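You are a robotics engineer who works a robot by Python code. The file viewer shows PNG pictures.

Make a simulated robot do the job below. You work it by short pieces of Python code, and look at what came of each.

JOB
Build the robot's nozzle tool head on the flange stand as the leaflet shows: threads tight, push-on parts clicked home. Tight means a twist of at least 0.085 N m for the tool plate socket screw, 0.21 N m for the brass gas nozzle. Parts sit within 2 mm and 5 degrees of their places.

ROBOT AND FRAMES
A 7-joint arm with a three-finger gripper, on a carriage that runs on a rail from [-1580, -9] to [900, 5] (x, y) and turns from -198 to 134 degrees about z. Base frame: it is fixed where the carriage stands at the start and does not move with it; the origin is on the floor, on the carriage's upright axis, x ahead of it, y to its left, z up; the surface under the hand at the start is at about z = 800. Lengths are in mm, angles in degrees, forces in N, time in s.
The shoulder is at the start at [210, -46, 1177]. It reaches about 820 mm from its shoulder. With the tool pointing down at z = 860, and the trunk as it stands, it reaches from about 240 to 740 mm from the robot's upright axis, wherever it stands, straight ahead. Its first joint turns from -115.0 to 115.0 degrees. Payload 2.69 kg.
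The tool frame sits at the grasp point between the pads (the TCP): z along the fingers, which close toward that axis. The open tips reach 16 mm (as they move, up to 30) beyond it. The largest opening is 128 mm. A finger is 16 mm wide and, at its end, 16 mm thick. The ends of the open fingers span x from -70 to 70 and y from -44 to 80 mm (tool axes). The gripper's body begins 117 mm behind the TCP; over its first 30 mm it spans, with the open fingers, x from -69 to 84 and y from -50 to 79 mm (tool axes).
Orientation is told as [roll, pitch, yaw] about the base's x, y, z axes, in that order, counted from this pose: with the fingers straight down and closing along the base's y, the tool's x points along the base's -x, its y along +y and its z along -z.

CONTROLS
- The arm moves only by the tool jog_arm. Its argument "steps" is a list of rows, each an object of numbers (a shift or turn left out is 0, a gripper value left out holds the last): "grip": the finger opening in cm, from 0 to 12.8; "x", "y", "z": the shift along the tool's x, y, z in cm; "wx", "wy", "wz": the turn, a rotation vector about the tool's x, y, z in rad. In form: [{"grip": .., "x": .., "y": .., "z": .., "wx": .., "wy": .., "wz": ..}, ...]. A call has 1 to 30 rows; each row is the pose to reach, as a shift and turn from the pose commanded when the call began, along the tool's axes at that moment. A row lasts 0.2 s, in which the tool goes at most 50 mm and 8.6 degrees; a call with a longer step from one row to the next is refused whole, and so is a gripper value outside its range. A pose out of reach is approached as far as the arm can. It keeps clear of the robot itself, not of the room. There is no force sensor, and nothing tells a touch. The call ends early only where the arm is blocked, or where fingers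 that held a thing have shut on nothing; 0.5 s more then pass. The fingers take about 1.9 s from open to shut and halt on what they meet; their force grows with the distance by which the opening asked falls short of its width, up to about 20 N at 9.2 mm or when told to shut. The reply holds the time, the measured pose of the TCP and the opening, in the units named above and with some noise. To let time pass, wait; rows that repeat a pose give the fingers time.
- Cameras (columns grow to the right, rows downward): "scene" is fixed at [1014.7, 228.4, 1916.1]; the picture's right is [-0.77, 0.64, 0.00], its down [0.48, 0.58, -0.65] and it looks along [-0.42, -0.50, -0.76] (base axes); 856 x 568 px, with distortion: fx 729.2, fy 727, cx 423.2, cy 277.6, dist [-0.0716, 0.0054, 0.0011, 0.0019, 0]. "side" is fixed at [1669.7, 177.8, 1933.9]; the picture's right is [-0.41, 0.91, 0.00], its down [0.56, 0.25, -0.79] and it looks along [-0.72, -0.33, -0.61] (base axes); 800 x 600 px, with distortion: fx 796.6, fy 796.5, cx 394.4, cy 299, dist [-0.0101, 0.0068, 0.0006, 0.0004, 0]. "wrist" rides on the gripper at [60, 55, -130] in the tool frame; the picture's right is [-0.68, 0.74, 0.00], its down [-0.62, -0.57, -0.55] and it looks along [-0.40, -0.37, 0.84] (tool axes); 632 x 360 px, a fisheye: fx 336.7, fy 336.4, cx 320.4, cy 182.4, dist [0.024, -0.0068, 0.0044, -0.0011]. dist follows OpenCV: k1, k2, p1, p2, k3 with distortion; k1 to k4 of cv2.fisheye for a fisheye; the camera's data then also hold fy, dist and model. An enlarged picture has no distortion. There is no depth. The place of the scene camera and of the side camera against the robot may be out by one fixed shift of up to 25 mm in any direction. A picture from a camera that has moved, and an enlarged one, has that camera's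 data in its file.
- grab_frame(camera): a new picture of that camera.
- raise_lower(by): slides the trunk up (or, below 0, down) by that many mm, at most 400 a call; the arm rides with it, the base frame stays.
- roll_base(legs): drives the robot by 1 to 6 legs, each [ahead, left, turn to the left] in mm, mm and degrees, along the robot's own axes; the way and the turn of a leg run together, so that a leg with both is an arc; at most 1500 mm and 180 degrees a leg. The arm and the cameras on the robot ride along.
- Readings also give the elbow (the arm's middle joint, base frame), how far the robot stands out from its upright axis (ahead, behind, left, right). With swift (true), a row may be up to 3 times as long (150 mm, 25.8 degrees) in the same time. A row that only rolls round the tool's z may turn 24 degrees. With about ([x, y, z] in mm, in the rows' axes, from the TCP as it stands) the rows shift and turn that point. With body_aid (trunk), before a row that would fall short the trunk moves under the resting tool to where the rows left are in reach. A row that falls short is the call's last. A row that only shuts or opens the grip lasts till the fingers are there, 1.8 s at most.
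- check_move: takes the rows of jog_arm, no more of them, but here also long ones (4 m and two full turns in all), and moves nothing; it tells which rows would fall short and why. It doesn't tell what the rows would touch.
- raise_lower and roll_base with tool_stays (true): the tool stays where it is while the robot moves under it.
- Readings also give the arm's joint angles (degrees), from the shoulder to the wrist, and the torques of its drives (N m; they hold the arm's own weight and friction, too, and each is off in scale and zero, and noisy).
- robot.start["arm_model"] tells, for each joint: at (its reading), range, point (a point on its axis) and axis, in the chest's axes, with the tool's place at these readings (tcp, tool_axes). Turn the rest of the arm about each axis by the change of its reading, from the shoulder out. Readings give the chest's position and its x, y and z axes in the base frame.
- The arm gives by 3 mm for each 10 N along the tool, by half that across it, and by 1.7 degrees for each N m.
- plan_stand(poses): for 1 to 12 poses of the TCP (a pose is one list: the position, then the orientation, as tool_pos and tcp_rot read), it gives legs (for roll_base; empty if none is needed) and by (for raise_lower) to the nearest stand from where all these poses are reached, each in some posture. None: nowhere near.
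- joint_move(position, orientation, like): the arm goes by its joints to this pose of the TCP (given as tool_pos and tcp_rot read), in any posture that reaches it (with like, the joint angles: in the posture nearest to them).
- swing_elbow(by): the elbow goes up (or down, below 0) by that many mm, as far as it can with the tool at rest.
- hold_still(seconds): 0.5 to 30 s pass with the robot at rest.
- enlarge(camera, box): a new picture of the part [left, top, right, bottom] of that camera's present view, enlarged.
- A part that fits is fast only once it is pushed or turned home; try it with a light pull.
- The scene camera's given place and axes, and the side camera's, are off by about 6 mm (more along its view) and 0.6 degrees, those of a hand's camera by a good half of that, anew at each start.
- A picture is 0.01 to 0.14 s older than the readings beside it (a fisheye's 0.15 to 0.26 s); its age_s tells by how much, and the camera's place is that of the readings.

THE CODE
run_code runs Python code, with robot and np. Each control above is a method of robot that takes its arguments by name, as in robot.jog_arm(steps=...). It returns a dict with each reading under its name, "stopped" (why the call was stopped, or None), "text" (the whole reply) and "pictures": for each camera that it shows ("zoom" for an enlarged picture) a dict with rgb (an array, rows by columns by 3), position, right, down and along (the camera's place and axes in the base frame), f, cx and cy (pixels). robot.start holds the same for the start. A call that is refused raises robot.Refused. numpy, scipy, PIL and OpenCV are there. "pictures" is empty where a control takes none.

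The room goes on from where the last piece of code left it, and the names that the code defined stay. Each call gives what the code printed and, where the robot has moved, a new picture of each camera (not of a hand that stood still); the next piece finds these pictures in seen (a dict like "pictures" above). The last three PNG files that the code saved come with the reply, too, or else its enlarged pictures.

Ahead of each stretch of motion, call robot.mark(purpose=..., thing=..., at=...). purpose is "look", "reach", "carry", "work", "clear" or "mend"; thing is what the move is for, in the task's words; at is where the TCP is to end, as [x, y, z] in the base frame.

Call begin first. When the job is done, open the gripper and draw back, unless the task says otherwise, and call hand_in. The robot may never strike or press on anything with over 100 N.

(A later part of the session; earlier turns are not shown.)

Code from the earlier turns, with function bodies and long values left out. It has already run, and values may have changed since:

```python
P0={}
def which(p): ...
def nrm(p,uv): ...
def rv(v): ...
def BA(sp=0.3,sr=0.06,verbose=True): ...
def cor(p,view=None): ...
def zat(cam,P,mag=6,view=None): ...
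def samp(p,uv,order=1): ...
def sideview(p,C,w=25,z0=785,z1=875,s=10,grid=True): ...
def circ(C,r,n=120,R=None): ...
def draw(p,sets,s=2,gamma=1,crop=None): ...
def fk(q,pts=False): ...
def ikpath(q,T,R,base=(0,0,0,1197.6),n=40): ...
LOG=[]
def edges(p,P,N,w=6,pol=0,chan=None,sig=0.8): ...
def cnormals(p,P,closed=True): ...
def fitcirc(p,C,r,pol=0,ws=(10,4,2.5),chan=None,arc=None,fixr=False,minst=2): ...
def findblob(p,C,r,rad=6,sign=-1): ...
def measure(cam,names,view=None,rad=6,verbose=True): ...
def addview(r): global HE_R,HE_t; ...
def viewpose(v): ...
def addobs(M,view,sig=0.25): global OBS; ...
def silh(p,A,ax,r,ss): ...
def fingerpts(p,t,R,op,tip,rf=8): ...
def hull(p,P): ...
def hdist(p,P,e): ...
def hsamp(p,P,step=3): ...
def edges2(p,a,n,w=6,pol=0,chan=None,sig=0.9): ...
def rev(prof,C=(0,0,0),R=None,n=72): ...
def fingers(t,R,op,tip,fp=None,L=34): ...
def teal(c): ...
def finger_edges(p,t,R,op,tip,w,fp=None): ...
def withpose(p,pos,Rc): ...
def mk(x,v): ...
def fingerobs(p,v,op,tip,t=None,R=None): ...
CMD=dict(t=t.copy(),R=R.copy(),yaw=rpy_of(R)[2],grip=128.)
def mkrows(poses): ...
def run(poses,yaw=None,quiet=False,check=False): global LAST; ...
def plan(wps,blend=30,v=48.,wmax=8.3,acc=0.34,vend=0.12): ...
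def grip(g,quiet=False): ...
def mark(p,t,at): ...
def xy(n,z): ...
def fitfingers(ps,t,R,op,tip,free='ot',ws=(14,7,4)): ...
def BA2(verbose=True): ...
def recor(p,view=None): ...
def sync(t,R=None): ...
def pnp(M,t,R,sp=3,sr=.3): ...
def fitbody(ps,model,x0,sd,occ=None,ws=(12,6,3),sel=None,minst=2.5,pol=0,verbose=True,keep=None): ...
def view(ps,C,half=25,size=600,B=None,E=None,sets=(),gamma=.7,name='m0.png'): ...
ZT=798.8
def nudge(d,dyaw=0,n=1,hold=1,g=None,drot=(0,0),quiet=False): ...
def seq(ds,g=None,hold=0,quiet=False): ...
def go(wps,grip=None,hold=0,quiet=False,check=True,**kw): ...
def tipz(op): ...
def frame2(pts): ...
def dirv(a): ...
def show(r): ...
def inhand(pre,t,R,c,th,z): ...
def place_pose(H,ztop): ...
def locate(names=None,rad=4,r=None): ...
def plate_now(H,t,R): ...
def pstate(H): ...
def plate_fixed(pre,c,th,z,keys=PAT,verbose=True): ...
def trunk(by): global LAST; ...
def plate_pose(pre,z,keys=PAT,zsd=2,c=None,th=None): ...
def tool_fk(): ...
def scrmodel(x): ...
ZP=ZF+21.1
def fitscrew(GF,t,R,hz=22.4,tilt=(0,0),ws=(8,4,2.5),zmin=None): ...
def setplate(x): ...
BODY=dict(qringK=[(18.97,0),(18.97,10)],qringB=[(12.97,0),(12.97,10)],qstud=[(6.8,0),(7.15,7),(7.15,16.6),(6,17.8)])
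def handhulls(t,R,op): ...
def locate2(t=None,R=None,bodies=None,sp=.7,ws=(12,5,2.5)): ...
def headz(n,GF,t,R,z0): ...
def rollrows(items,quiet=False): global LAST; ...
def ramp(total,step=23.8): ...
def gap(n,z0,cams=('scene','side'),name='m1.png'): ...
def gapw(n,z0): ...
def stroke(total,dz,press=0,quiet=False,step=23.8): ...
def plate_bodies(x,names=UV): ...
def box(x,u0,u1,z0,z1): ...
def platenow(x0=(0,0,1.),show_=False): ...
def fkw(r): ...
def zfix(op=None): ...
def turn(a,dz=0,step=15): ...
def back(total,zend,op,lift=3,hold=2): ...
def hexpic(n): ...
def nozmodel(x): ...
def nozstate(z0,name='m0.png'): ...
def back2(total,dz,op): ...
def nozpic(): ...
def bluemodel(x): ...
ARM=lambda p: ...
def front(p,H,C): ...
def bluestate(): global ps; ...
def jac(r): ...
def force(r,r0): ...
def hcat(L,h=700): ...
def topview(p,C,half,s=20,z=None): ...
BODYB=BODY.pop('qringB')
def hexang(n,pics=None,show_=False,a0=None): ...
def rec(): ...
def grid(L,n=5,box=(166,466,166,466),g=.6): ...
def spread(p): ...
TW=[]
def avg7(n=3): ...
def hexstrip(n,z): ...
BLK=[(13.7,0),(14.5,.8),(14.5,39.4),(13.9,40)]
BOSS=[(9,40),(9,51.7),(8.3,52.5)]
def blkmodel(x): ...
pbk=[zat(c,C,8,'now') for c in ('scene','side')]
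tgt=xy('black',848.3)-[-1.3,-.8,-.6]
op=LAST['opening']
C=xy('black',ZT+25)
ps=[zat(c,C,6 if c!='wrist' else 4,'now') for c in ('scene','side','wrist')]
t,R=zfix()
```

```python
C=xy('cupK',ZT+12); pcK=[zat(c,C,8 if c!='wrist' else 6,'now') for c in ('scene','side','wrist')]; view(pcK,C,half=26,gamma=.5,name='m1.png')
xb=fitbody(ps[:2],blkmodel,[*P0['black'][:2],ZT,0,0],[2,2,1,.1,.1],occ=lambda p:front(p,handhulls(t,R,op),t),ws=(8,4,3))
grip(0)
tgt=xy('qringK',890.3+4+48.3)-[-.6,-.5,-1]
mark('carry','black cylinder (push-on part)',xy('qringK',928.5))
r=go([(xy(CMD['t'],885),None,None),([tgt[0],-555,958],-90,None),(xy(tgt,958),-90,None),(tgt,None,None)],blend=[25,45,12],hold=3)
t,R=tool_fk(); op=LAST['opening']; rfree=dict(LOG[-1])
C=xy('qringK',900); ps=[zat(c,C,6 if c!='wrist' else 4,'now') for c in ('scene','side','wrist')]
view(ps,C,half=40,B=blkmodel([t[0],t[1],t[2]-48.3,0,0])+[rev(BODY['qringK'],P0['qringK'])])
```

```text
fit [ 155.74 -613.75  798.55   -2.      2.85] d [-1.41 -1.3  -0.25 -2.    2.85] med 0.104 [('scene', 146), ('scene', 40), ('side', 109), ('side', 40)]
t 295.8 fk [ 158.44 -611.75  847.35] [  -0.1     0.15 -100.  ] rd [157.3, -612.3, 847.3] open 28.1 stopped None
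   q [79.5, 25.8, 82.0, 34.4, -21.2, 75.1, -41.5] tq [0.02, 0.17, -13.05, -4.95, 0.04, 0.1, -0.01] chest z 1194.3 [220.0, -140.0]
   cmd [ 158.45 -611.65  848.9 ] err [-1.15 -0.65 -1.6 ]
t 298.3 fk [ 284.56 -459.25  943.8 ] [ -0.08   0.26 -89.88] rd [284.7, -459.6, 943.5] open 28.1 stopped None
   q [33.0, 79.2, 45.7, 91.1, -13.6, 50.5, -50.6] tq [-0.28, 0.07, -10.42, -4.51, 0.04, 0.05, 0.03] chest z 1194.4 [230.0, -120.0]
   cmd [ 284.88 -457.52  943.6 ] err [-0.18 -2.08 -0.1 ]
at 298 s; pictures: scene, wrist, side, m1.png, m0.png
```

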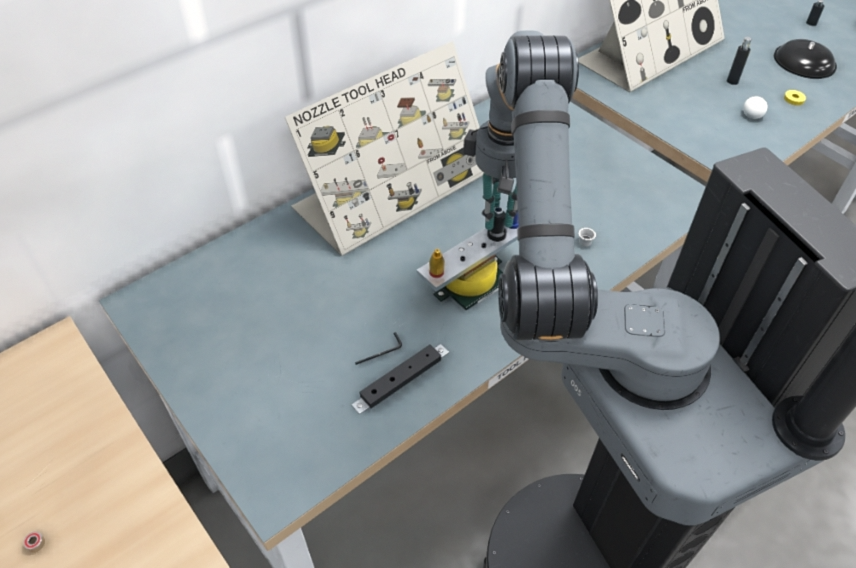

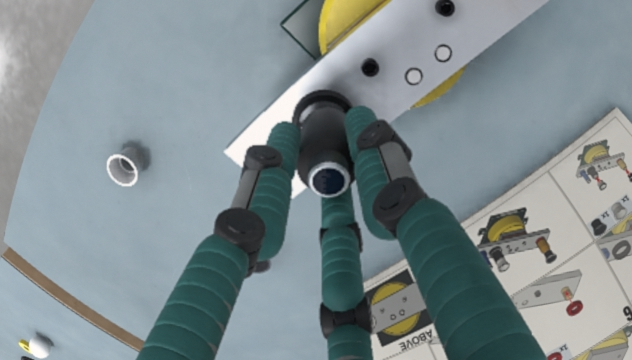

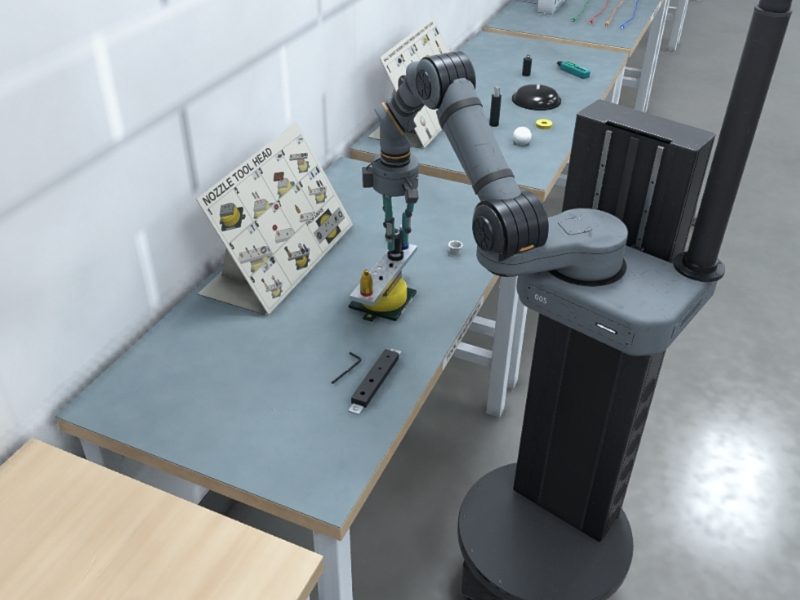

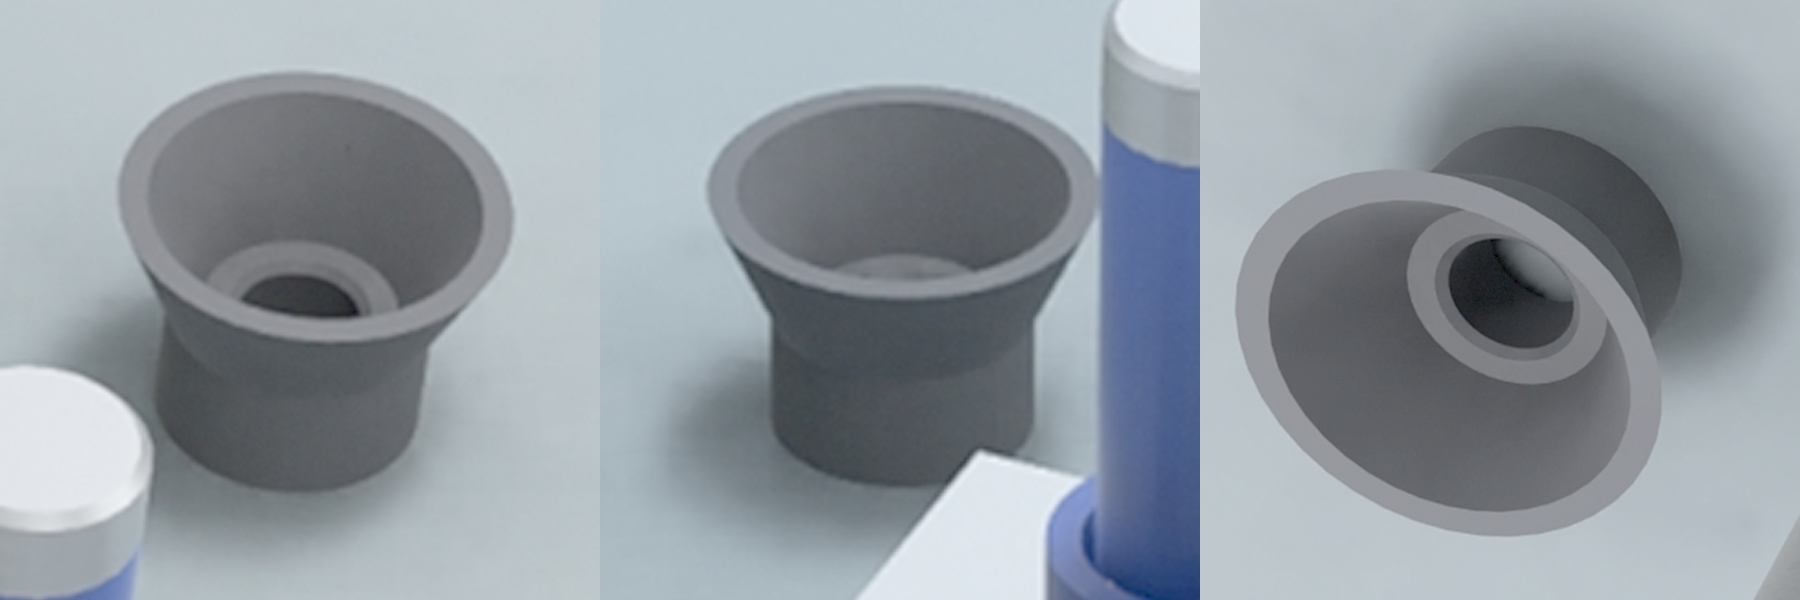

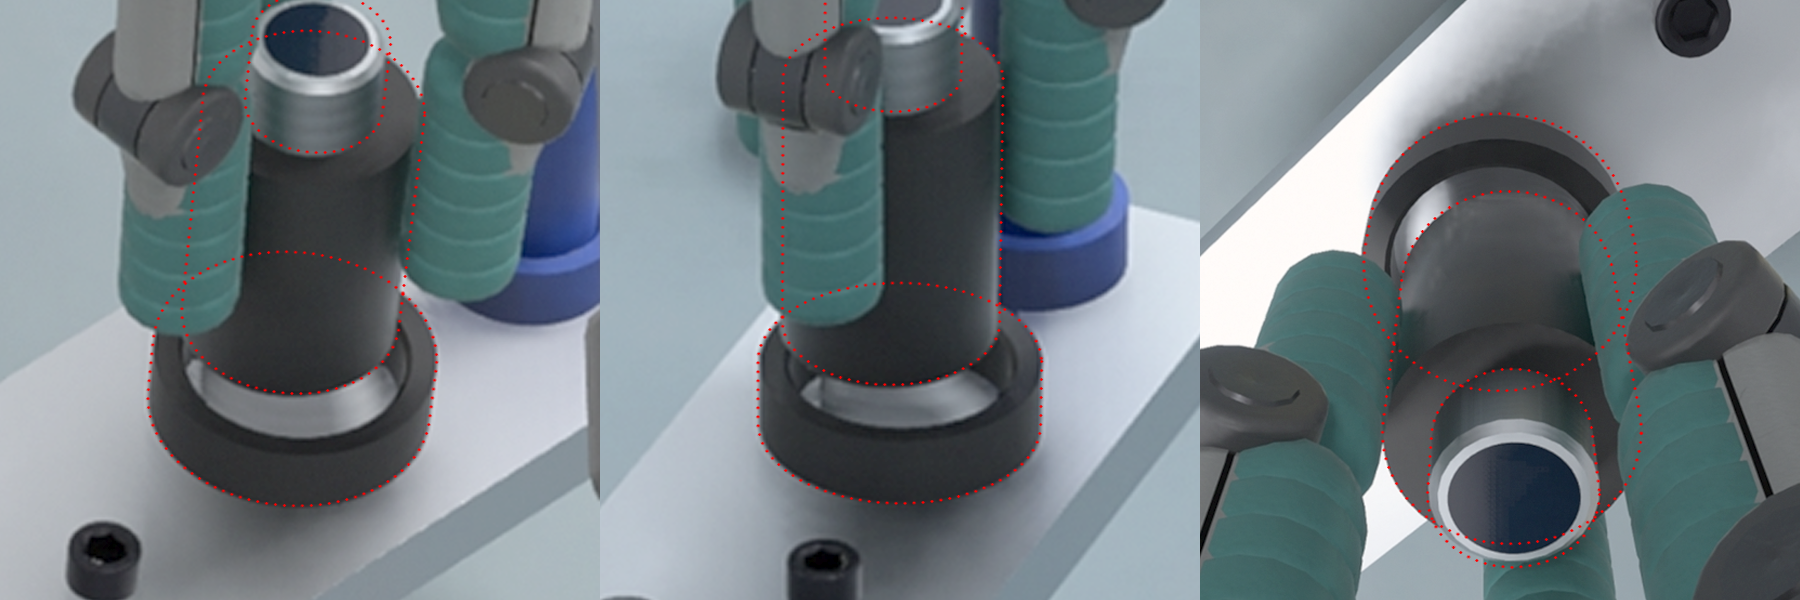

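```python
BLK=[(13.4,0),(14.3,.9),(14.3,39.6),(14,40)]; BOSS=[(8.9,40),(8.9,50.7),(7.7,52)]
BODY['qS2']=[(4.8,0),(4.8,5.4),(4.3,6)]; BODY['qS1']=BODY['qS2']
mark('work','black cylinder (push-on part)',xy('qringK',928.5))
r=seq([(-.1,.6,-1.5),(-.1,.7,-4),(-.1,.7,-7),(-.1,.7,-10),(-.1,.7,-12.5),(-.1,.7,-14.5),(-.1,.7,-15.3)],hold=3); force(r,rfree)
def blkstate(show_=True):
    global ps
    t,R=locate2(); op=LAST['opening']
    C=xy('qringK',908); ps=[zat(c,C,6 if c!='wrist' else 4,'now') for c in ('scene','side','wrist')]
    view(ps,C,half=40,B=blkmodel([*P0['qringK'][:2],ZP,0,0])); print('bottom over floor',t[2]-48.4-ZP); return t,R
t,R=blkstate()
```

```text
t 300.4 fk [ 283.74 -457.67  929.43] [ -0.04   0.2  -89.92] rd [285.1, -458.4, 929.0] open 28.1 stopped None
   q [32.6, 79.9, 47.6, 91.3, -12.8, 48.0, -50.2] tq [0.22, 0.05, -10.11, -3.65, -0.06, -0.04, 0.06] chest z 1194.4 [220.0, -130.0]
   cmd [ 284.78 -456.82  928.3 ] err [ 0.32 -1.58  0.7 ]
force by tool [ 0.05  1.62 -0.59] moment [-0.16  0.02  0.06]
loc [ 284.4  -457.72  929.33] [ -0.06   0.19 -89.74] d [ 0.66 -0.05 -0.1  -0.01  0.02  0.18] med 0.078 [('qringK', 51), ('qS2', 53), ('qS1', 68)]
bottom over floor 0.6829624269754504
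at 300 s; pictures: scene, wrist, side, m0.png
```

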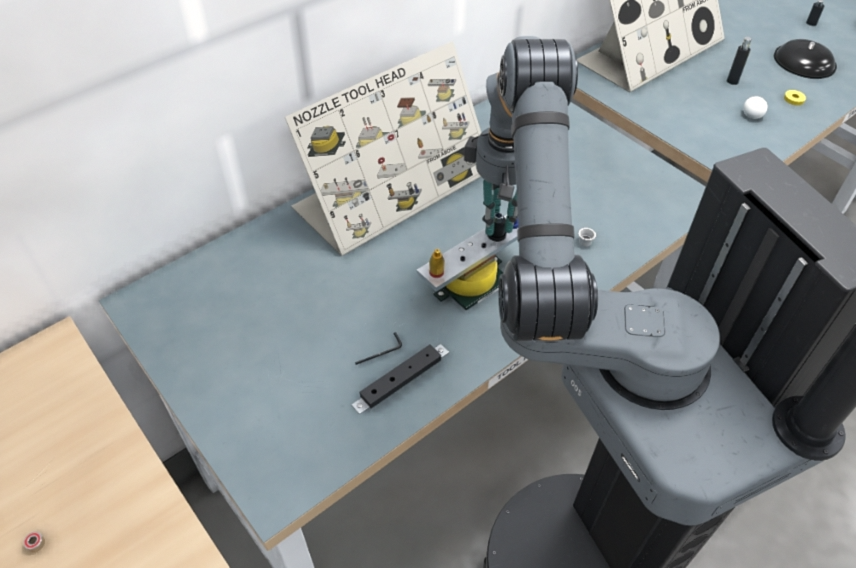

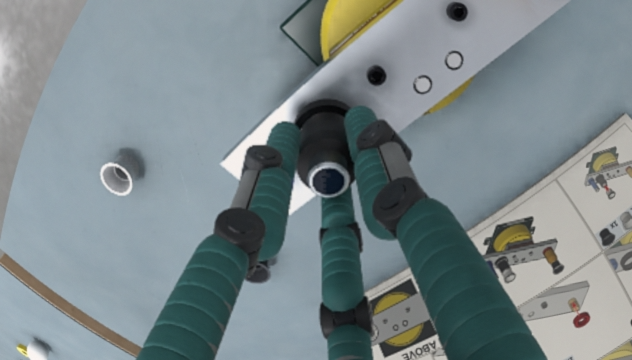

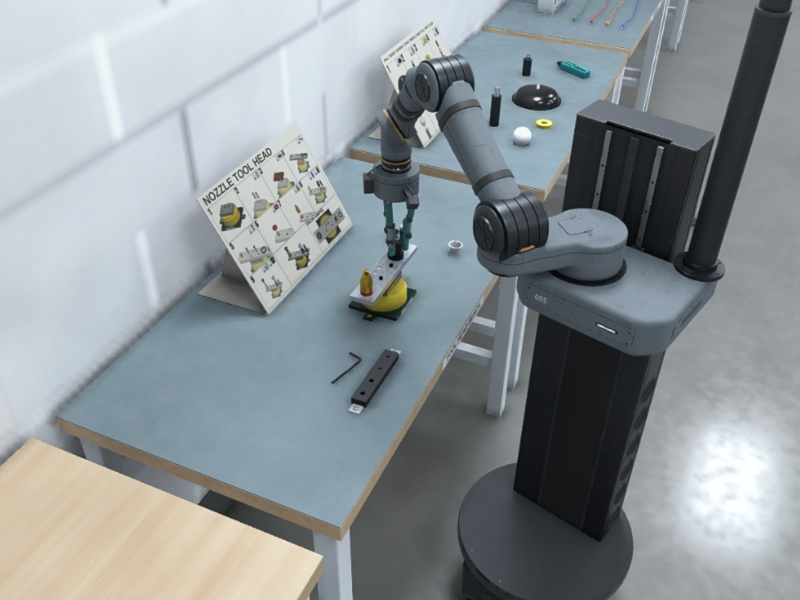

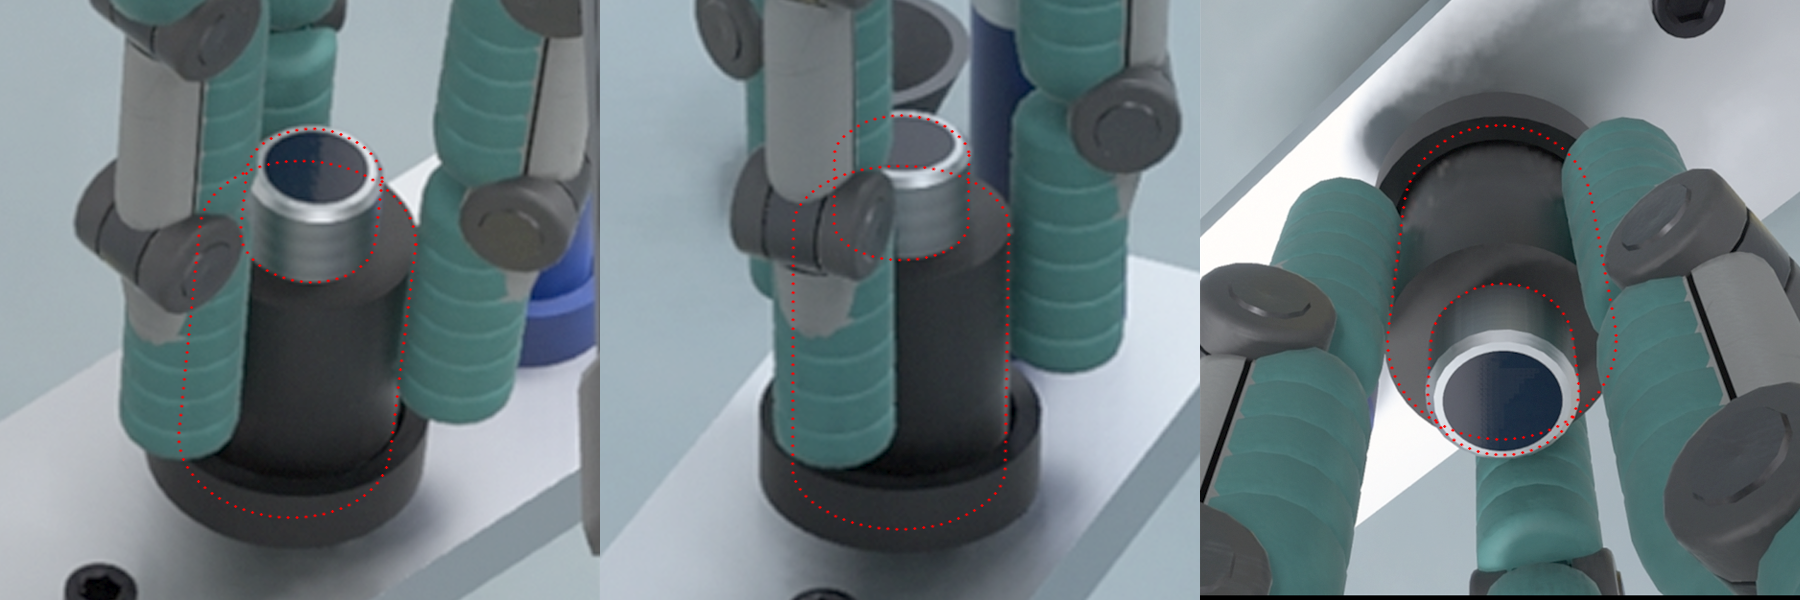

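```python
r=seq([(0,-.3,-2.5),(0,-.3,-5.5),(0,-.3,-7.5)],hold=2); force(r,rfree)
t,R=blkstate(); zseat=t[2]
```

```text
t 301.5 fk [ 283.06 -458.95  929.25] [ -0.15  -0.02 -89.99] rd [285.2, -458.3, 929.0] open 28.1 stopped None
   q [32.6, 79.9, 47.7, 91.2, -12.7, 47.8, -50.1] tq [0.57, 0.77, -6.3, -2.31, -0.2, -0.32, 0.03] chest z 1193.9 [220.0, -130.0]
   cmd [ 284.78 -457.12  920.8 ] err [ 0.42 -1.18  8.2 ]
force by tool [ -0.62   2.92 -10.62] moment [-0.74  0.23  0.05]
loc [ 284.47 -457.63  929.28] [ -0.15  -0.03 -89.81] d [ 1.42  1.32  0.03 -0.    0.01  0.18] med 0.071 [('qringK', 56), ('qS2', 52), ('qS1', 67)]
bottom over floor 0.626016037540353
at 302 s; pictures: scene, wrist, side, m0.png
```

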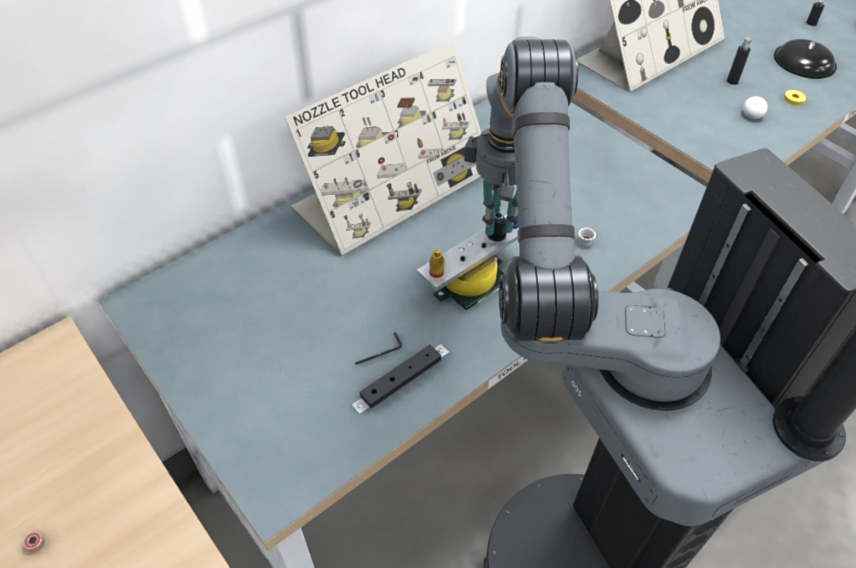

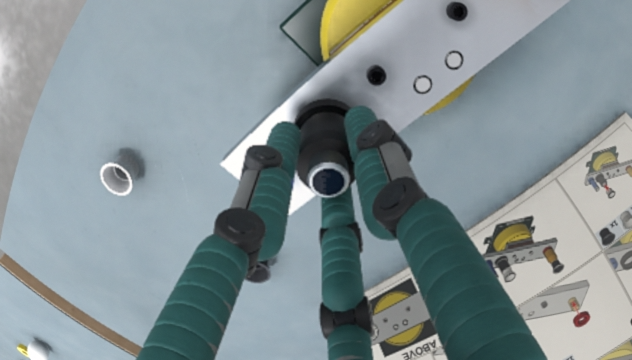

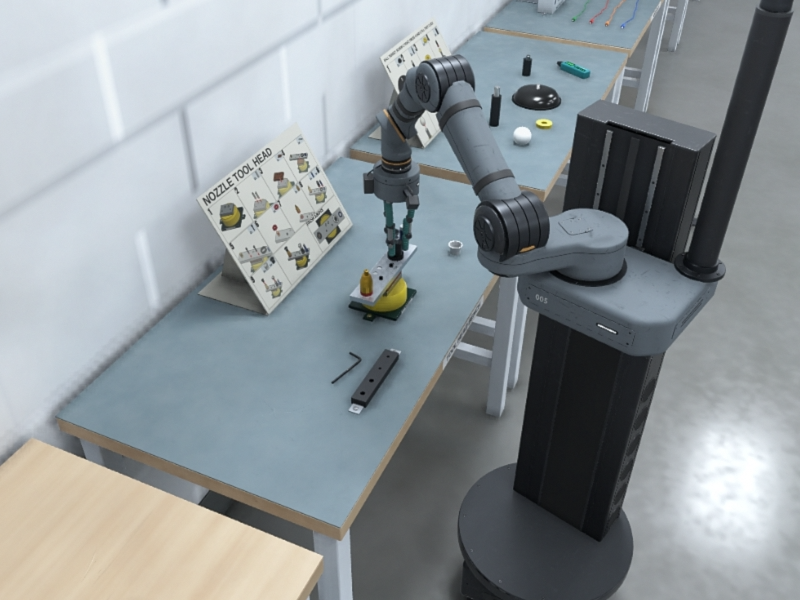

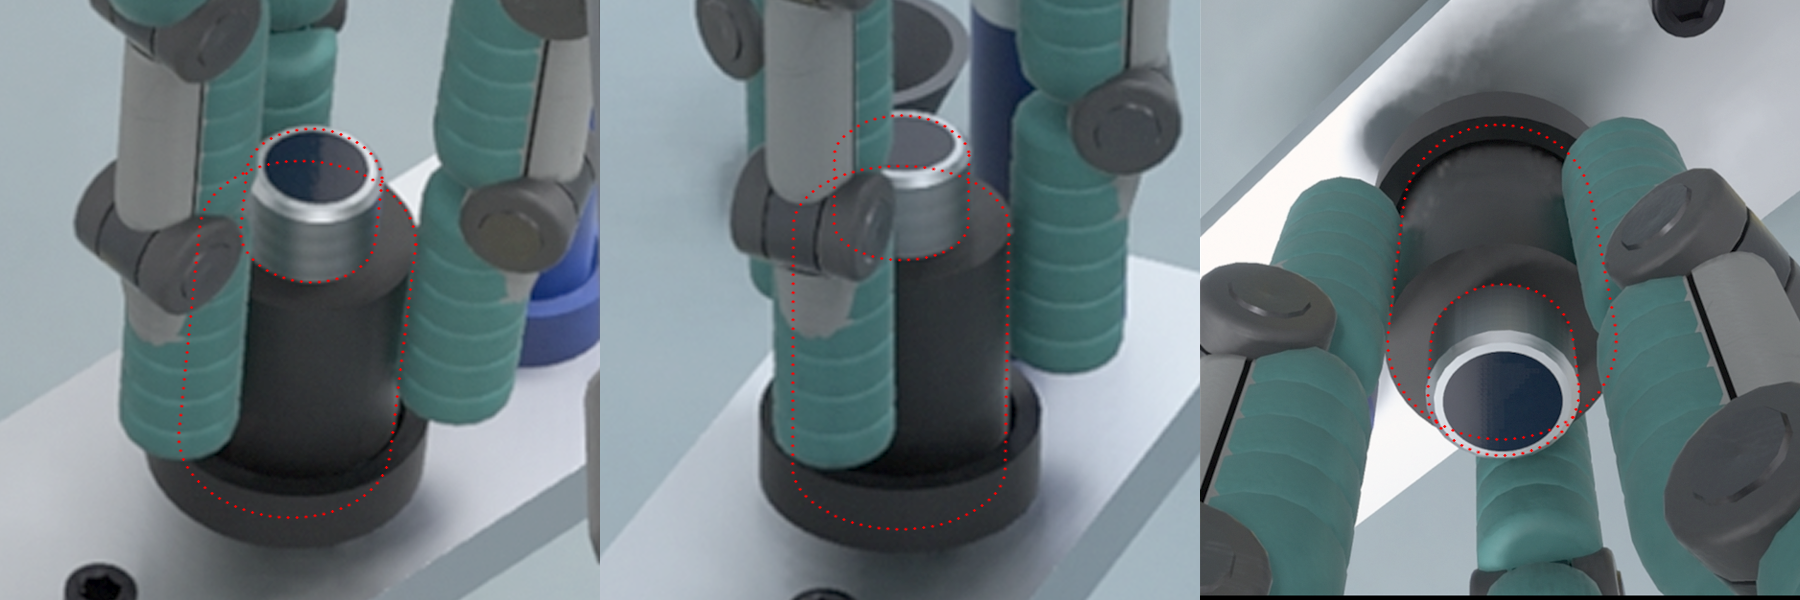

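```python
r=seq([(0,0,-2.5),(0,-.3,2),(0,-.4,7),(0,-.4,9.3),(0,-.4,10.3)],hold=3); force(r,rfree)
t,R=blkstate(); print('rise',t[2]-zseat)
```

```text
t 303.2 fk [ 283.74 -457.58  927.51] [ -0.07   0.18 -89.94] rd [284.2, -457.7, 927.9] open 28.1 stopped None
   q [32.6, 79.9, 47.7, 91.4, -12.7, 47.7, -50.1] tq [0.21, -0.16, -13.17, -6.42, 0.04, -0.41, -0.04] chest z 1193.2 [220.0, -130.0]
   cmd [ 284.78 -457.52  931.1 ] err [-0.58 -0.18 -3.2 ]
force by tool [-2.09 -2.89  5.59] moment [ 0.4  -0.38  0.09]
loc [ 284.4  -457.44  928.12] [ -0.08   0.18 -90.03] d [ 0.66  0.14  0.61 -0.    0.02 -0.08] med 0.113 [('qringK', 39), ('qS2', 56), ('qS1', 68)]
bottom over floor -0.5315025148302084
rise -1.1575185523705613
at 303 s; pictures: scene, wrist, side, m0.png
```

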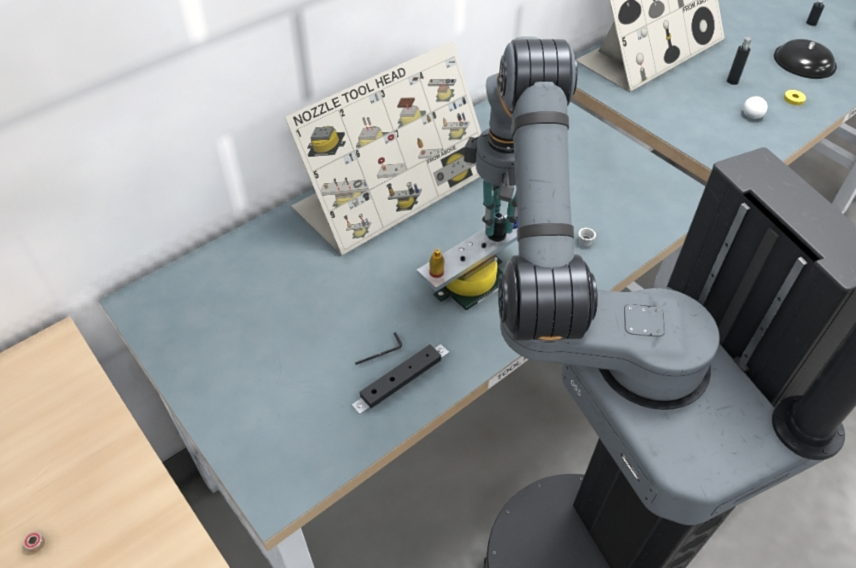

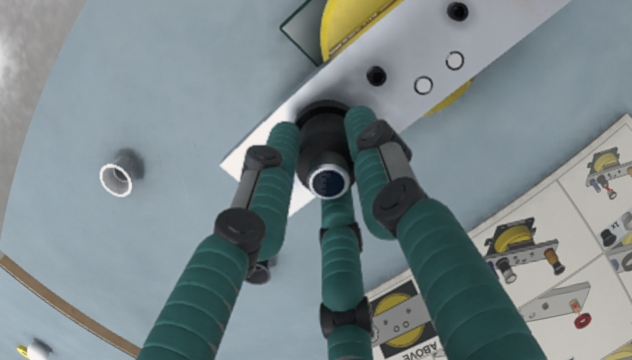

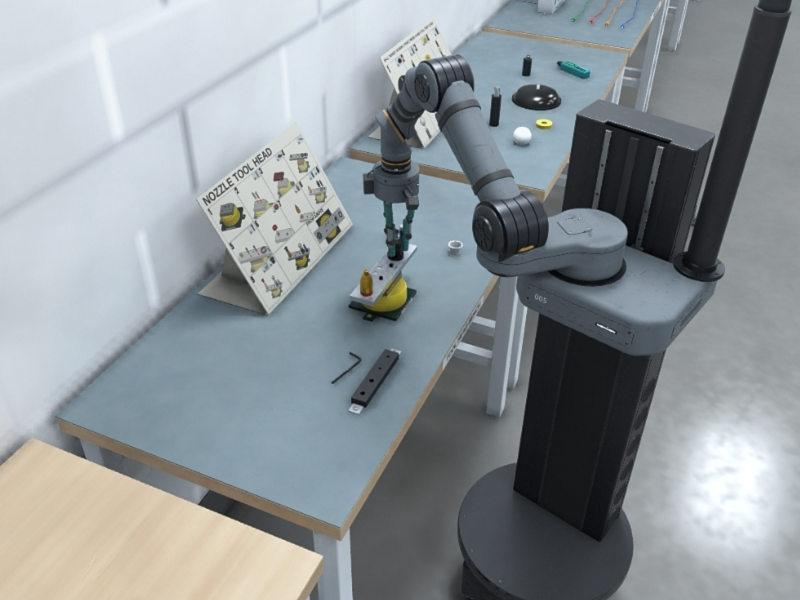

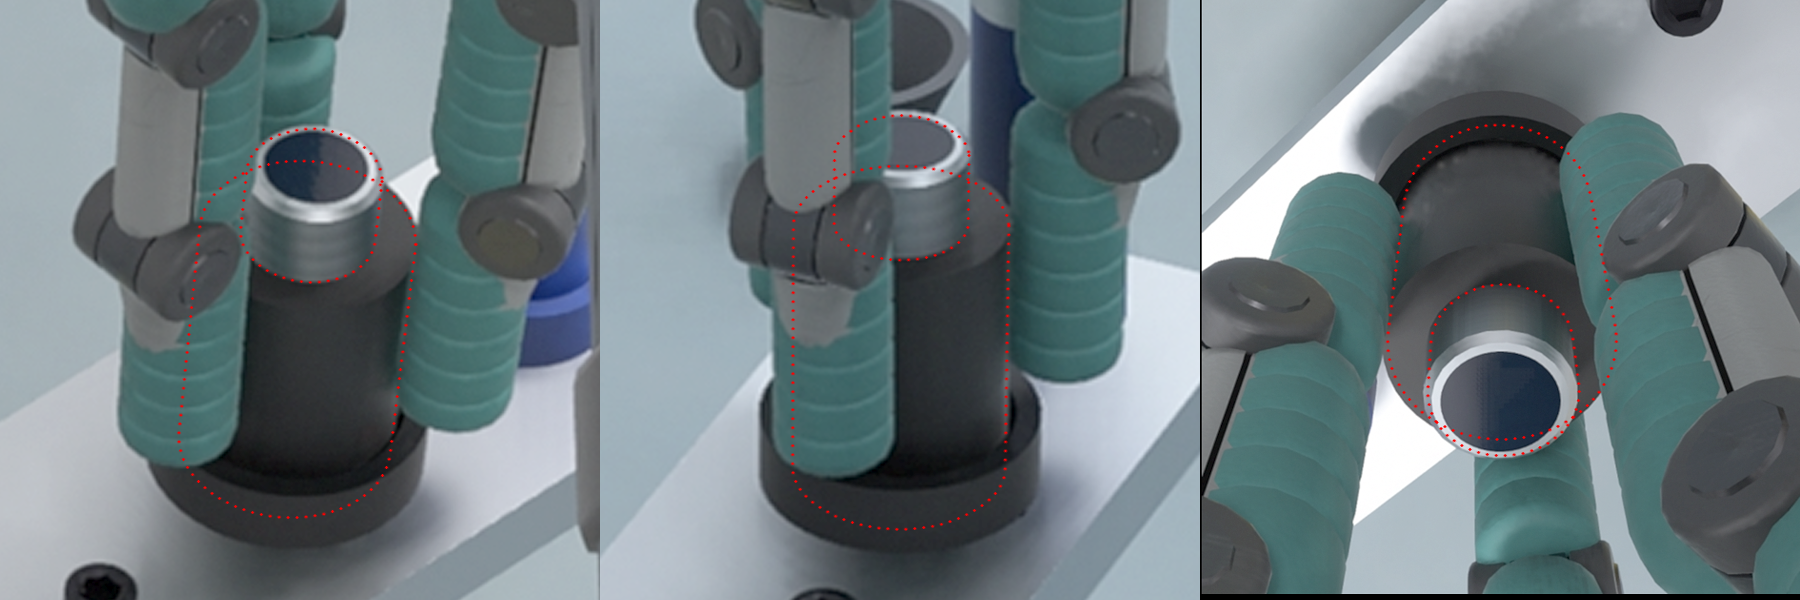

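```python
mark('clear','black cylinder (push-on part)',xy('qringK',978))
grip(39,quiet=True)
tgt=xy('qringB',943)-[-.4,-.5,-.7]
mark('reach','blue cylinder (push-on part)',xy('qringB',943))
r=go([(xy(CMD['t'],982),-80,None),(xy(tgt,982),-50,29),(tgt,-45,None)],blend=[9,9],hold=3,v=36)
BODY['qringB']=BODYB; BODYK=BODY.pop('qringK')
t,R=locate2(); print('off',t[:2]-P0['qringB'][:2]); rfree=dict(LOG[-1])
C=xy('qringB',915); ps=[zat(c,C,6 if c!='wrist' else 4,'now') for c in ('scene','side','wrist')]
view(ps,C,half=45,B=bluemodel([*P0['qringB'][:2],ZP,0,0]))
```

```text
t 306.5 fk [ 241.13 -458.95  943.43] [ -0.06   0.08 -45.23] rd [241.2, -459.6, 943.8] open 28.2 stopped None
   q [42.6, 73.5, 45.8, 90.8, -13.4, 50.5, -99.3] tq [-0.26, 0.21, -10.61, -4.14, -0.04, 0.11, 0.08] chest z 1193.3 [280.0, -80.0]
   cmd [ 240.64 -457.82  943.7 ] err [ 0.56 -1.78  0.1 ]
loc [ 240.95 -459.09  943.47] [ -0.09   0.11 -45.  ] d [-0.17 -0.14  0.04 -0.    0.05  0.23] med 0.044 [('qS2', 53), ('qS1', 44), ('qringB', 96)]
off [ 0.71 -0.77]
at 307 s; pictures: scene, wrist, side, m0.png
```

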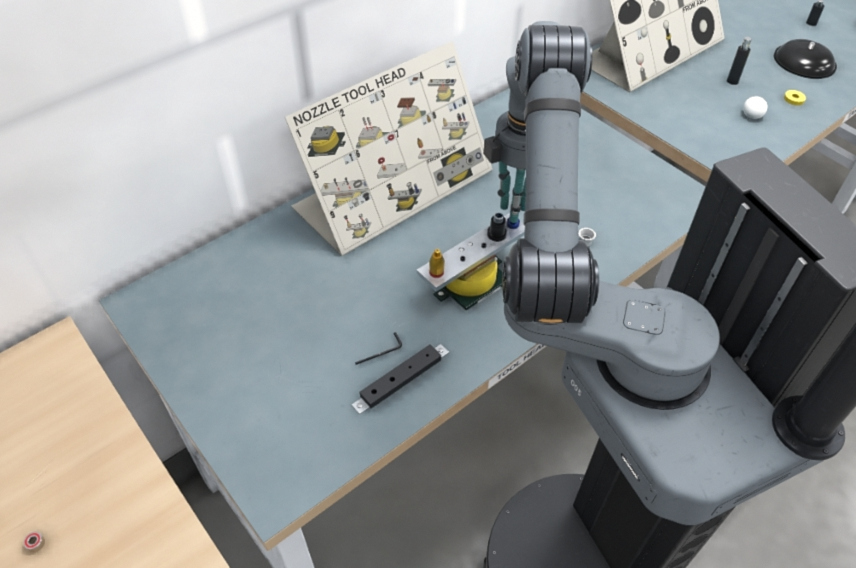

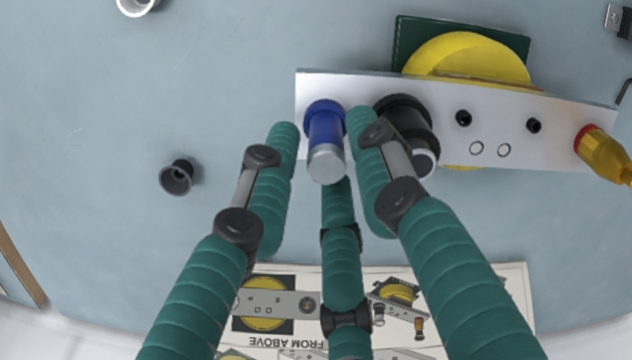

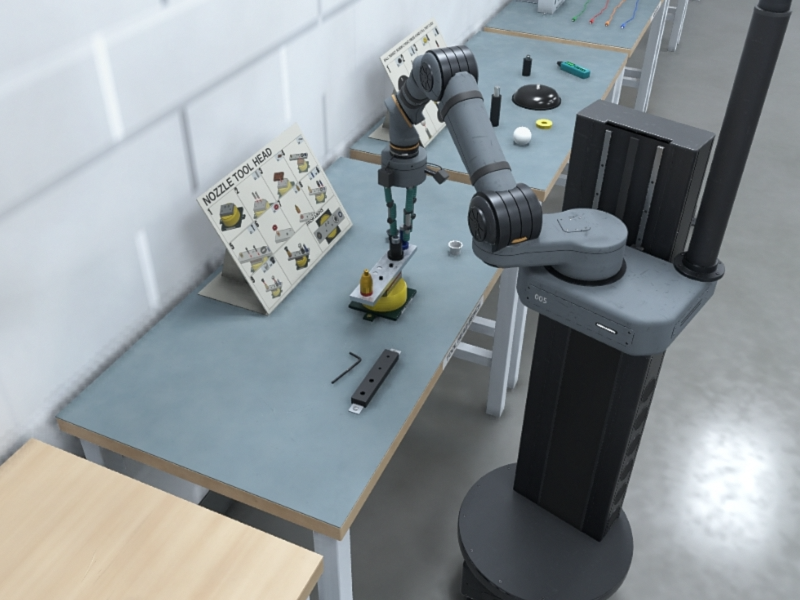

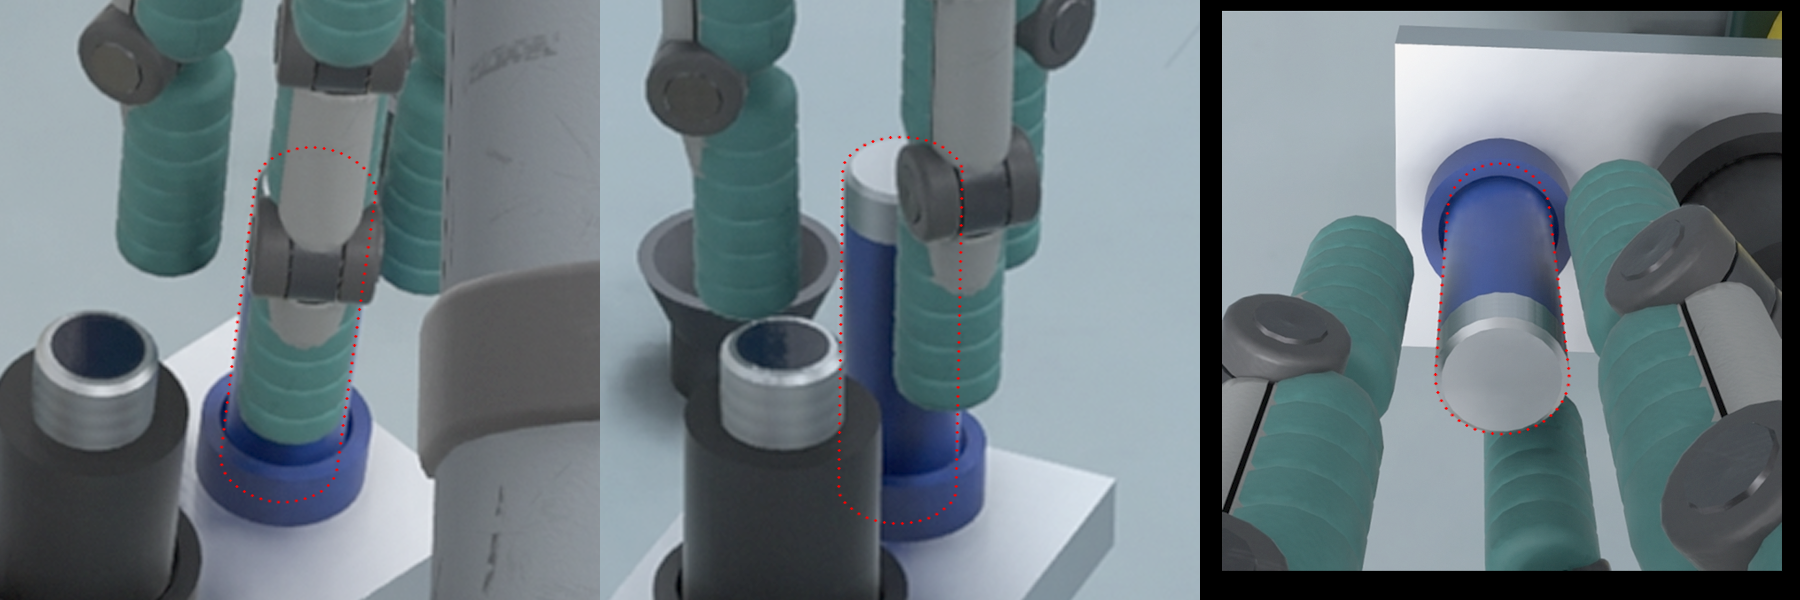

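```python
mark('work','blue cylinder (push-on part)',xy('qringB',943))
r=grip(0); force(r,rfree); t,R=locate2(); z0=t[2]
r=seq([(-.2,.3,.8),(-.2,.3,1.7)],hold=3); force(r,rfree); t,R=locate2(); print('rise',t[2]-z0)
ps=[zat(c,C,6 if c!='wrist' else 4,'now') for c in ('scene','side','wrist')]
view(ps,C,half=45,B=bluemodel([*P0['qringB'][:2],ZP,0,0]))
```

```text
t 307.3 fk [ 240.51 -458.97  943.43] [ -0.14   0.16 -45.21] rd [241.0, -459.4, 943.8] open 17.4 stopped None
   q [42.6, 73.5, 45.8, 90.8, -13.5, 50.4, -99.2] tq [-0.6, -0.5, -10.25, -4.28, 0.11, 0.11, 0.08] chest z 1193.3 [280.0, -80.0]
   cmd [ 240.64 -457.82  943.7 ] err [ 0.36 -1.58  0.1 ]
force by tool [-0.31 -2.69 -0.77] moment [ 0.6  -0.25  0.01]
loc [ 240.83 -458.76  943.68] [ -0.17   0.18 -45.06] d [0.32 0.22 0.25 0.   0.04 0.15] med 0.052 [('qS2', 53), ('qS1', 43), ('qringB', 84)]
t 308.4 fk [ 240.34 -458.15  943.63] [ -0.26   0.02 -45.07] rd [240.7, -457.7, 944.1] open 17.4 stopped None
   q [42.5, 73.8, 45.6, 91.1, -13.2, 50.1, -99.6] tq [-0.07, 0.18, -11.22, -4.02, -0.01, 0.46, 0.0] chest z 1193.2 [280.0, -80.0]
   cmd [ 240.44 -457.52  945.4 ] err [ 0.26 -0.18 -1.3 ]
force by tool [-0.34  0.28  2.62] moment [ 0.22 -0.54  0.11]
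loc [ 240.35 -458.04  943.74] [ -0.27   0.03 -45.02] d [ 0.01  0.11  0.1  -0.    0.01  0.05] med 0.040 [('qS2', 53), ('qS1', 43), ('qringB', 73)]
rise 0.056025392739911695
at 308 s; pictures: scene, wrist, side, m0.png
```

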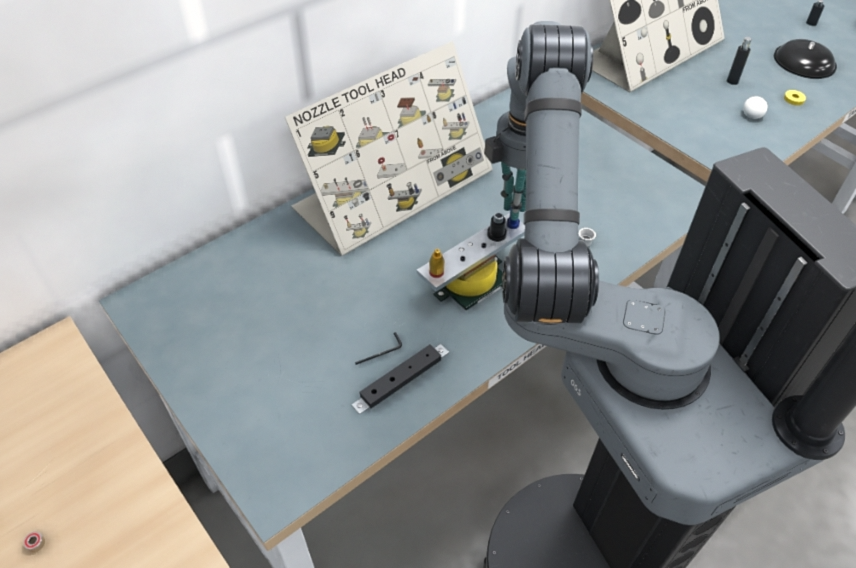

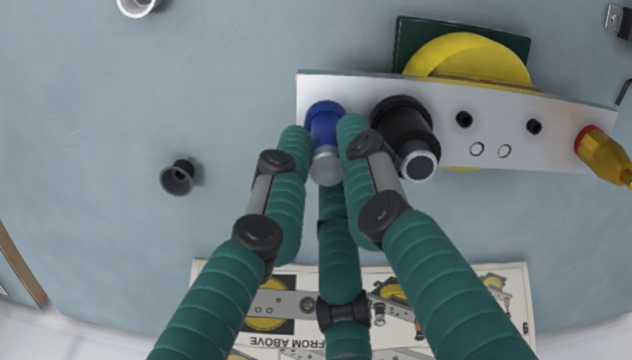

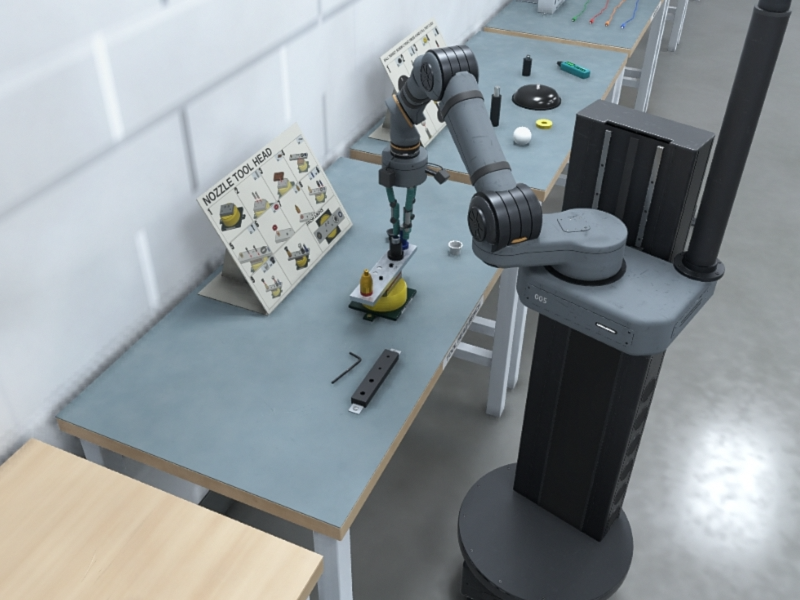

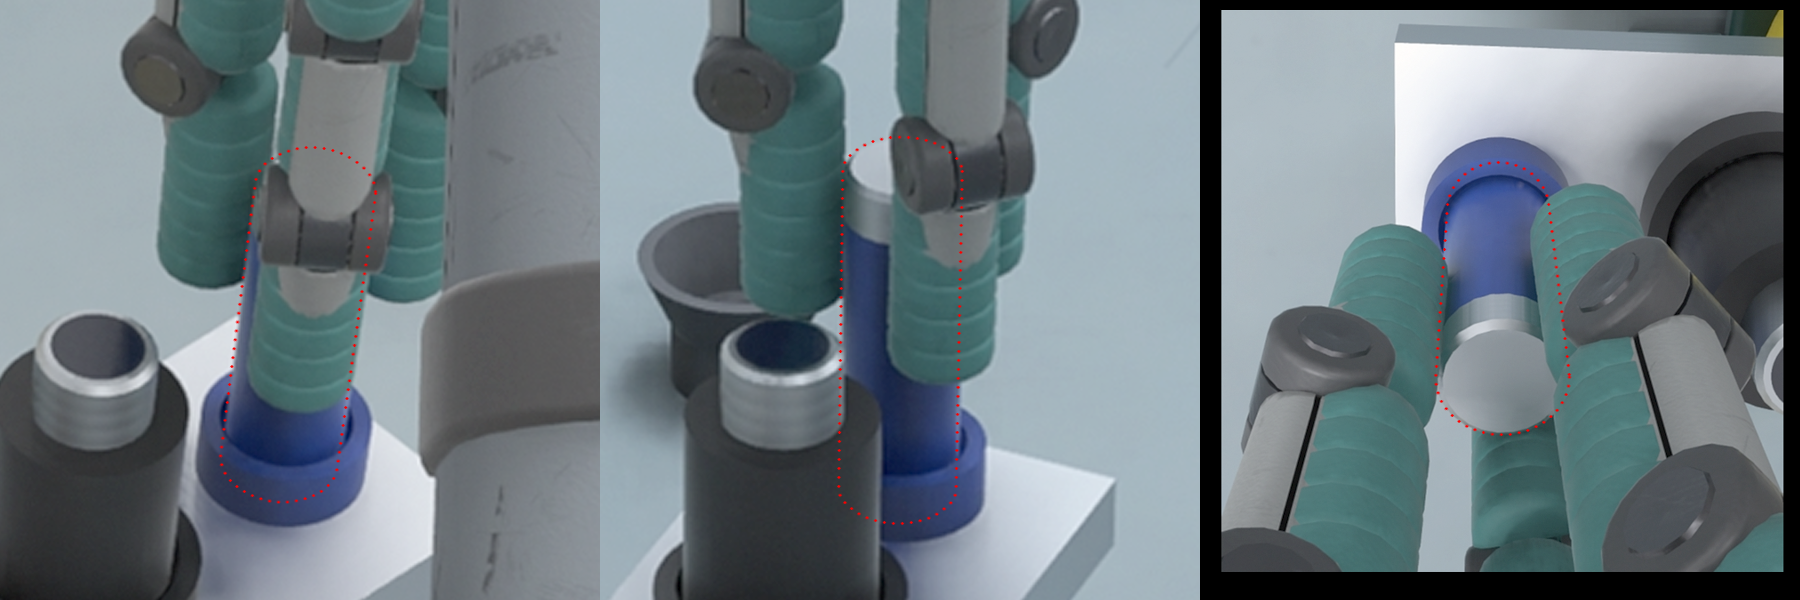

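```python
r=seq([(0,0,.6)],hold=3); force(r,rfree); t,R=locate2(); print('rise',t[2]-z0)
```

```text
t 309.3 fk [ 240.34 -458.15  943.69] [ -0.26   0.02 -45.07] rd [240.7, -457.7, 944.1] open 17.4 stopped None
   q [42.5, 73.8, 45.6, 91.1, -13.2, 50.1, -99.6] tq [-0.13, 0.17, -11.41, -4.19, -0.11, 0.43, 0.04] chest z 1193.3 [280.0, -80.0]
   cmd [ 240.44 -457.52  946.  ] err [ 0.26 -0.18 -1.9 ]
force by tool [-0.28  0.01  3.02] moment [ 0.39 -0.35  0.06]
loc [ 240.36 -458.02  943.75] [ -0.28   0.03 -45.05] d [0.02 0.13 0.06 0.   0.02 0.02] med 0.038 [('qS2', 53), ('qS1', 43), ('qringB', 73)]
rise 0.06847847284882391
at 309 s; pictures: scene, wrist, side, 2151_zoom.png, 2153_zoom.png, 2155_zoom.png
```

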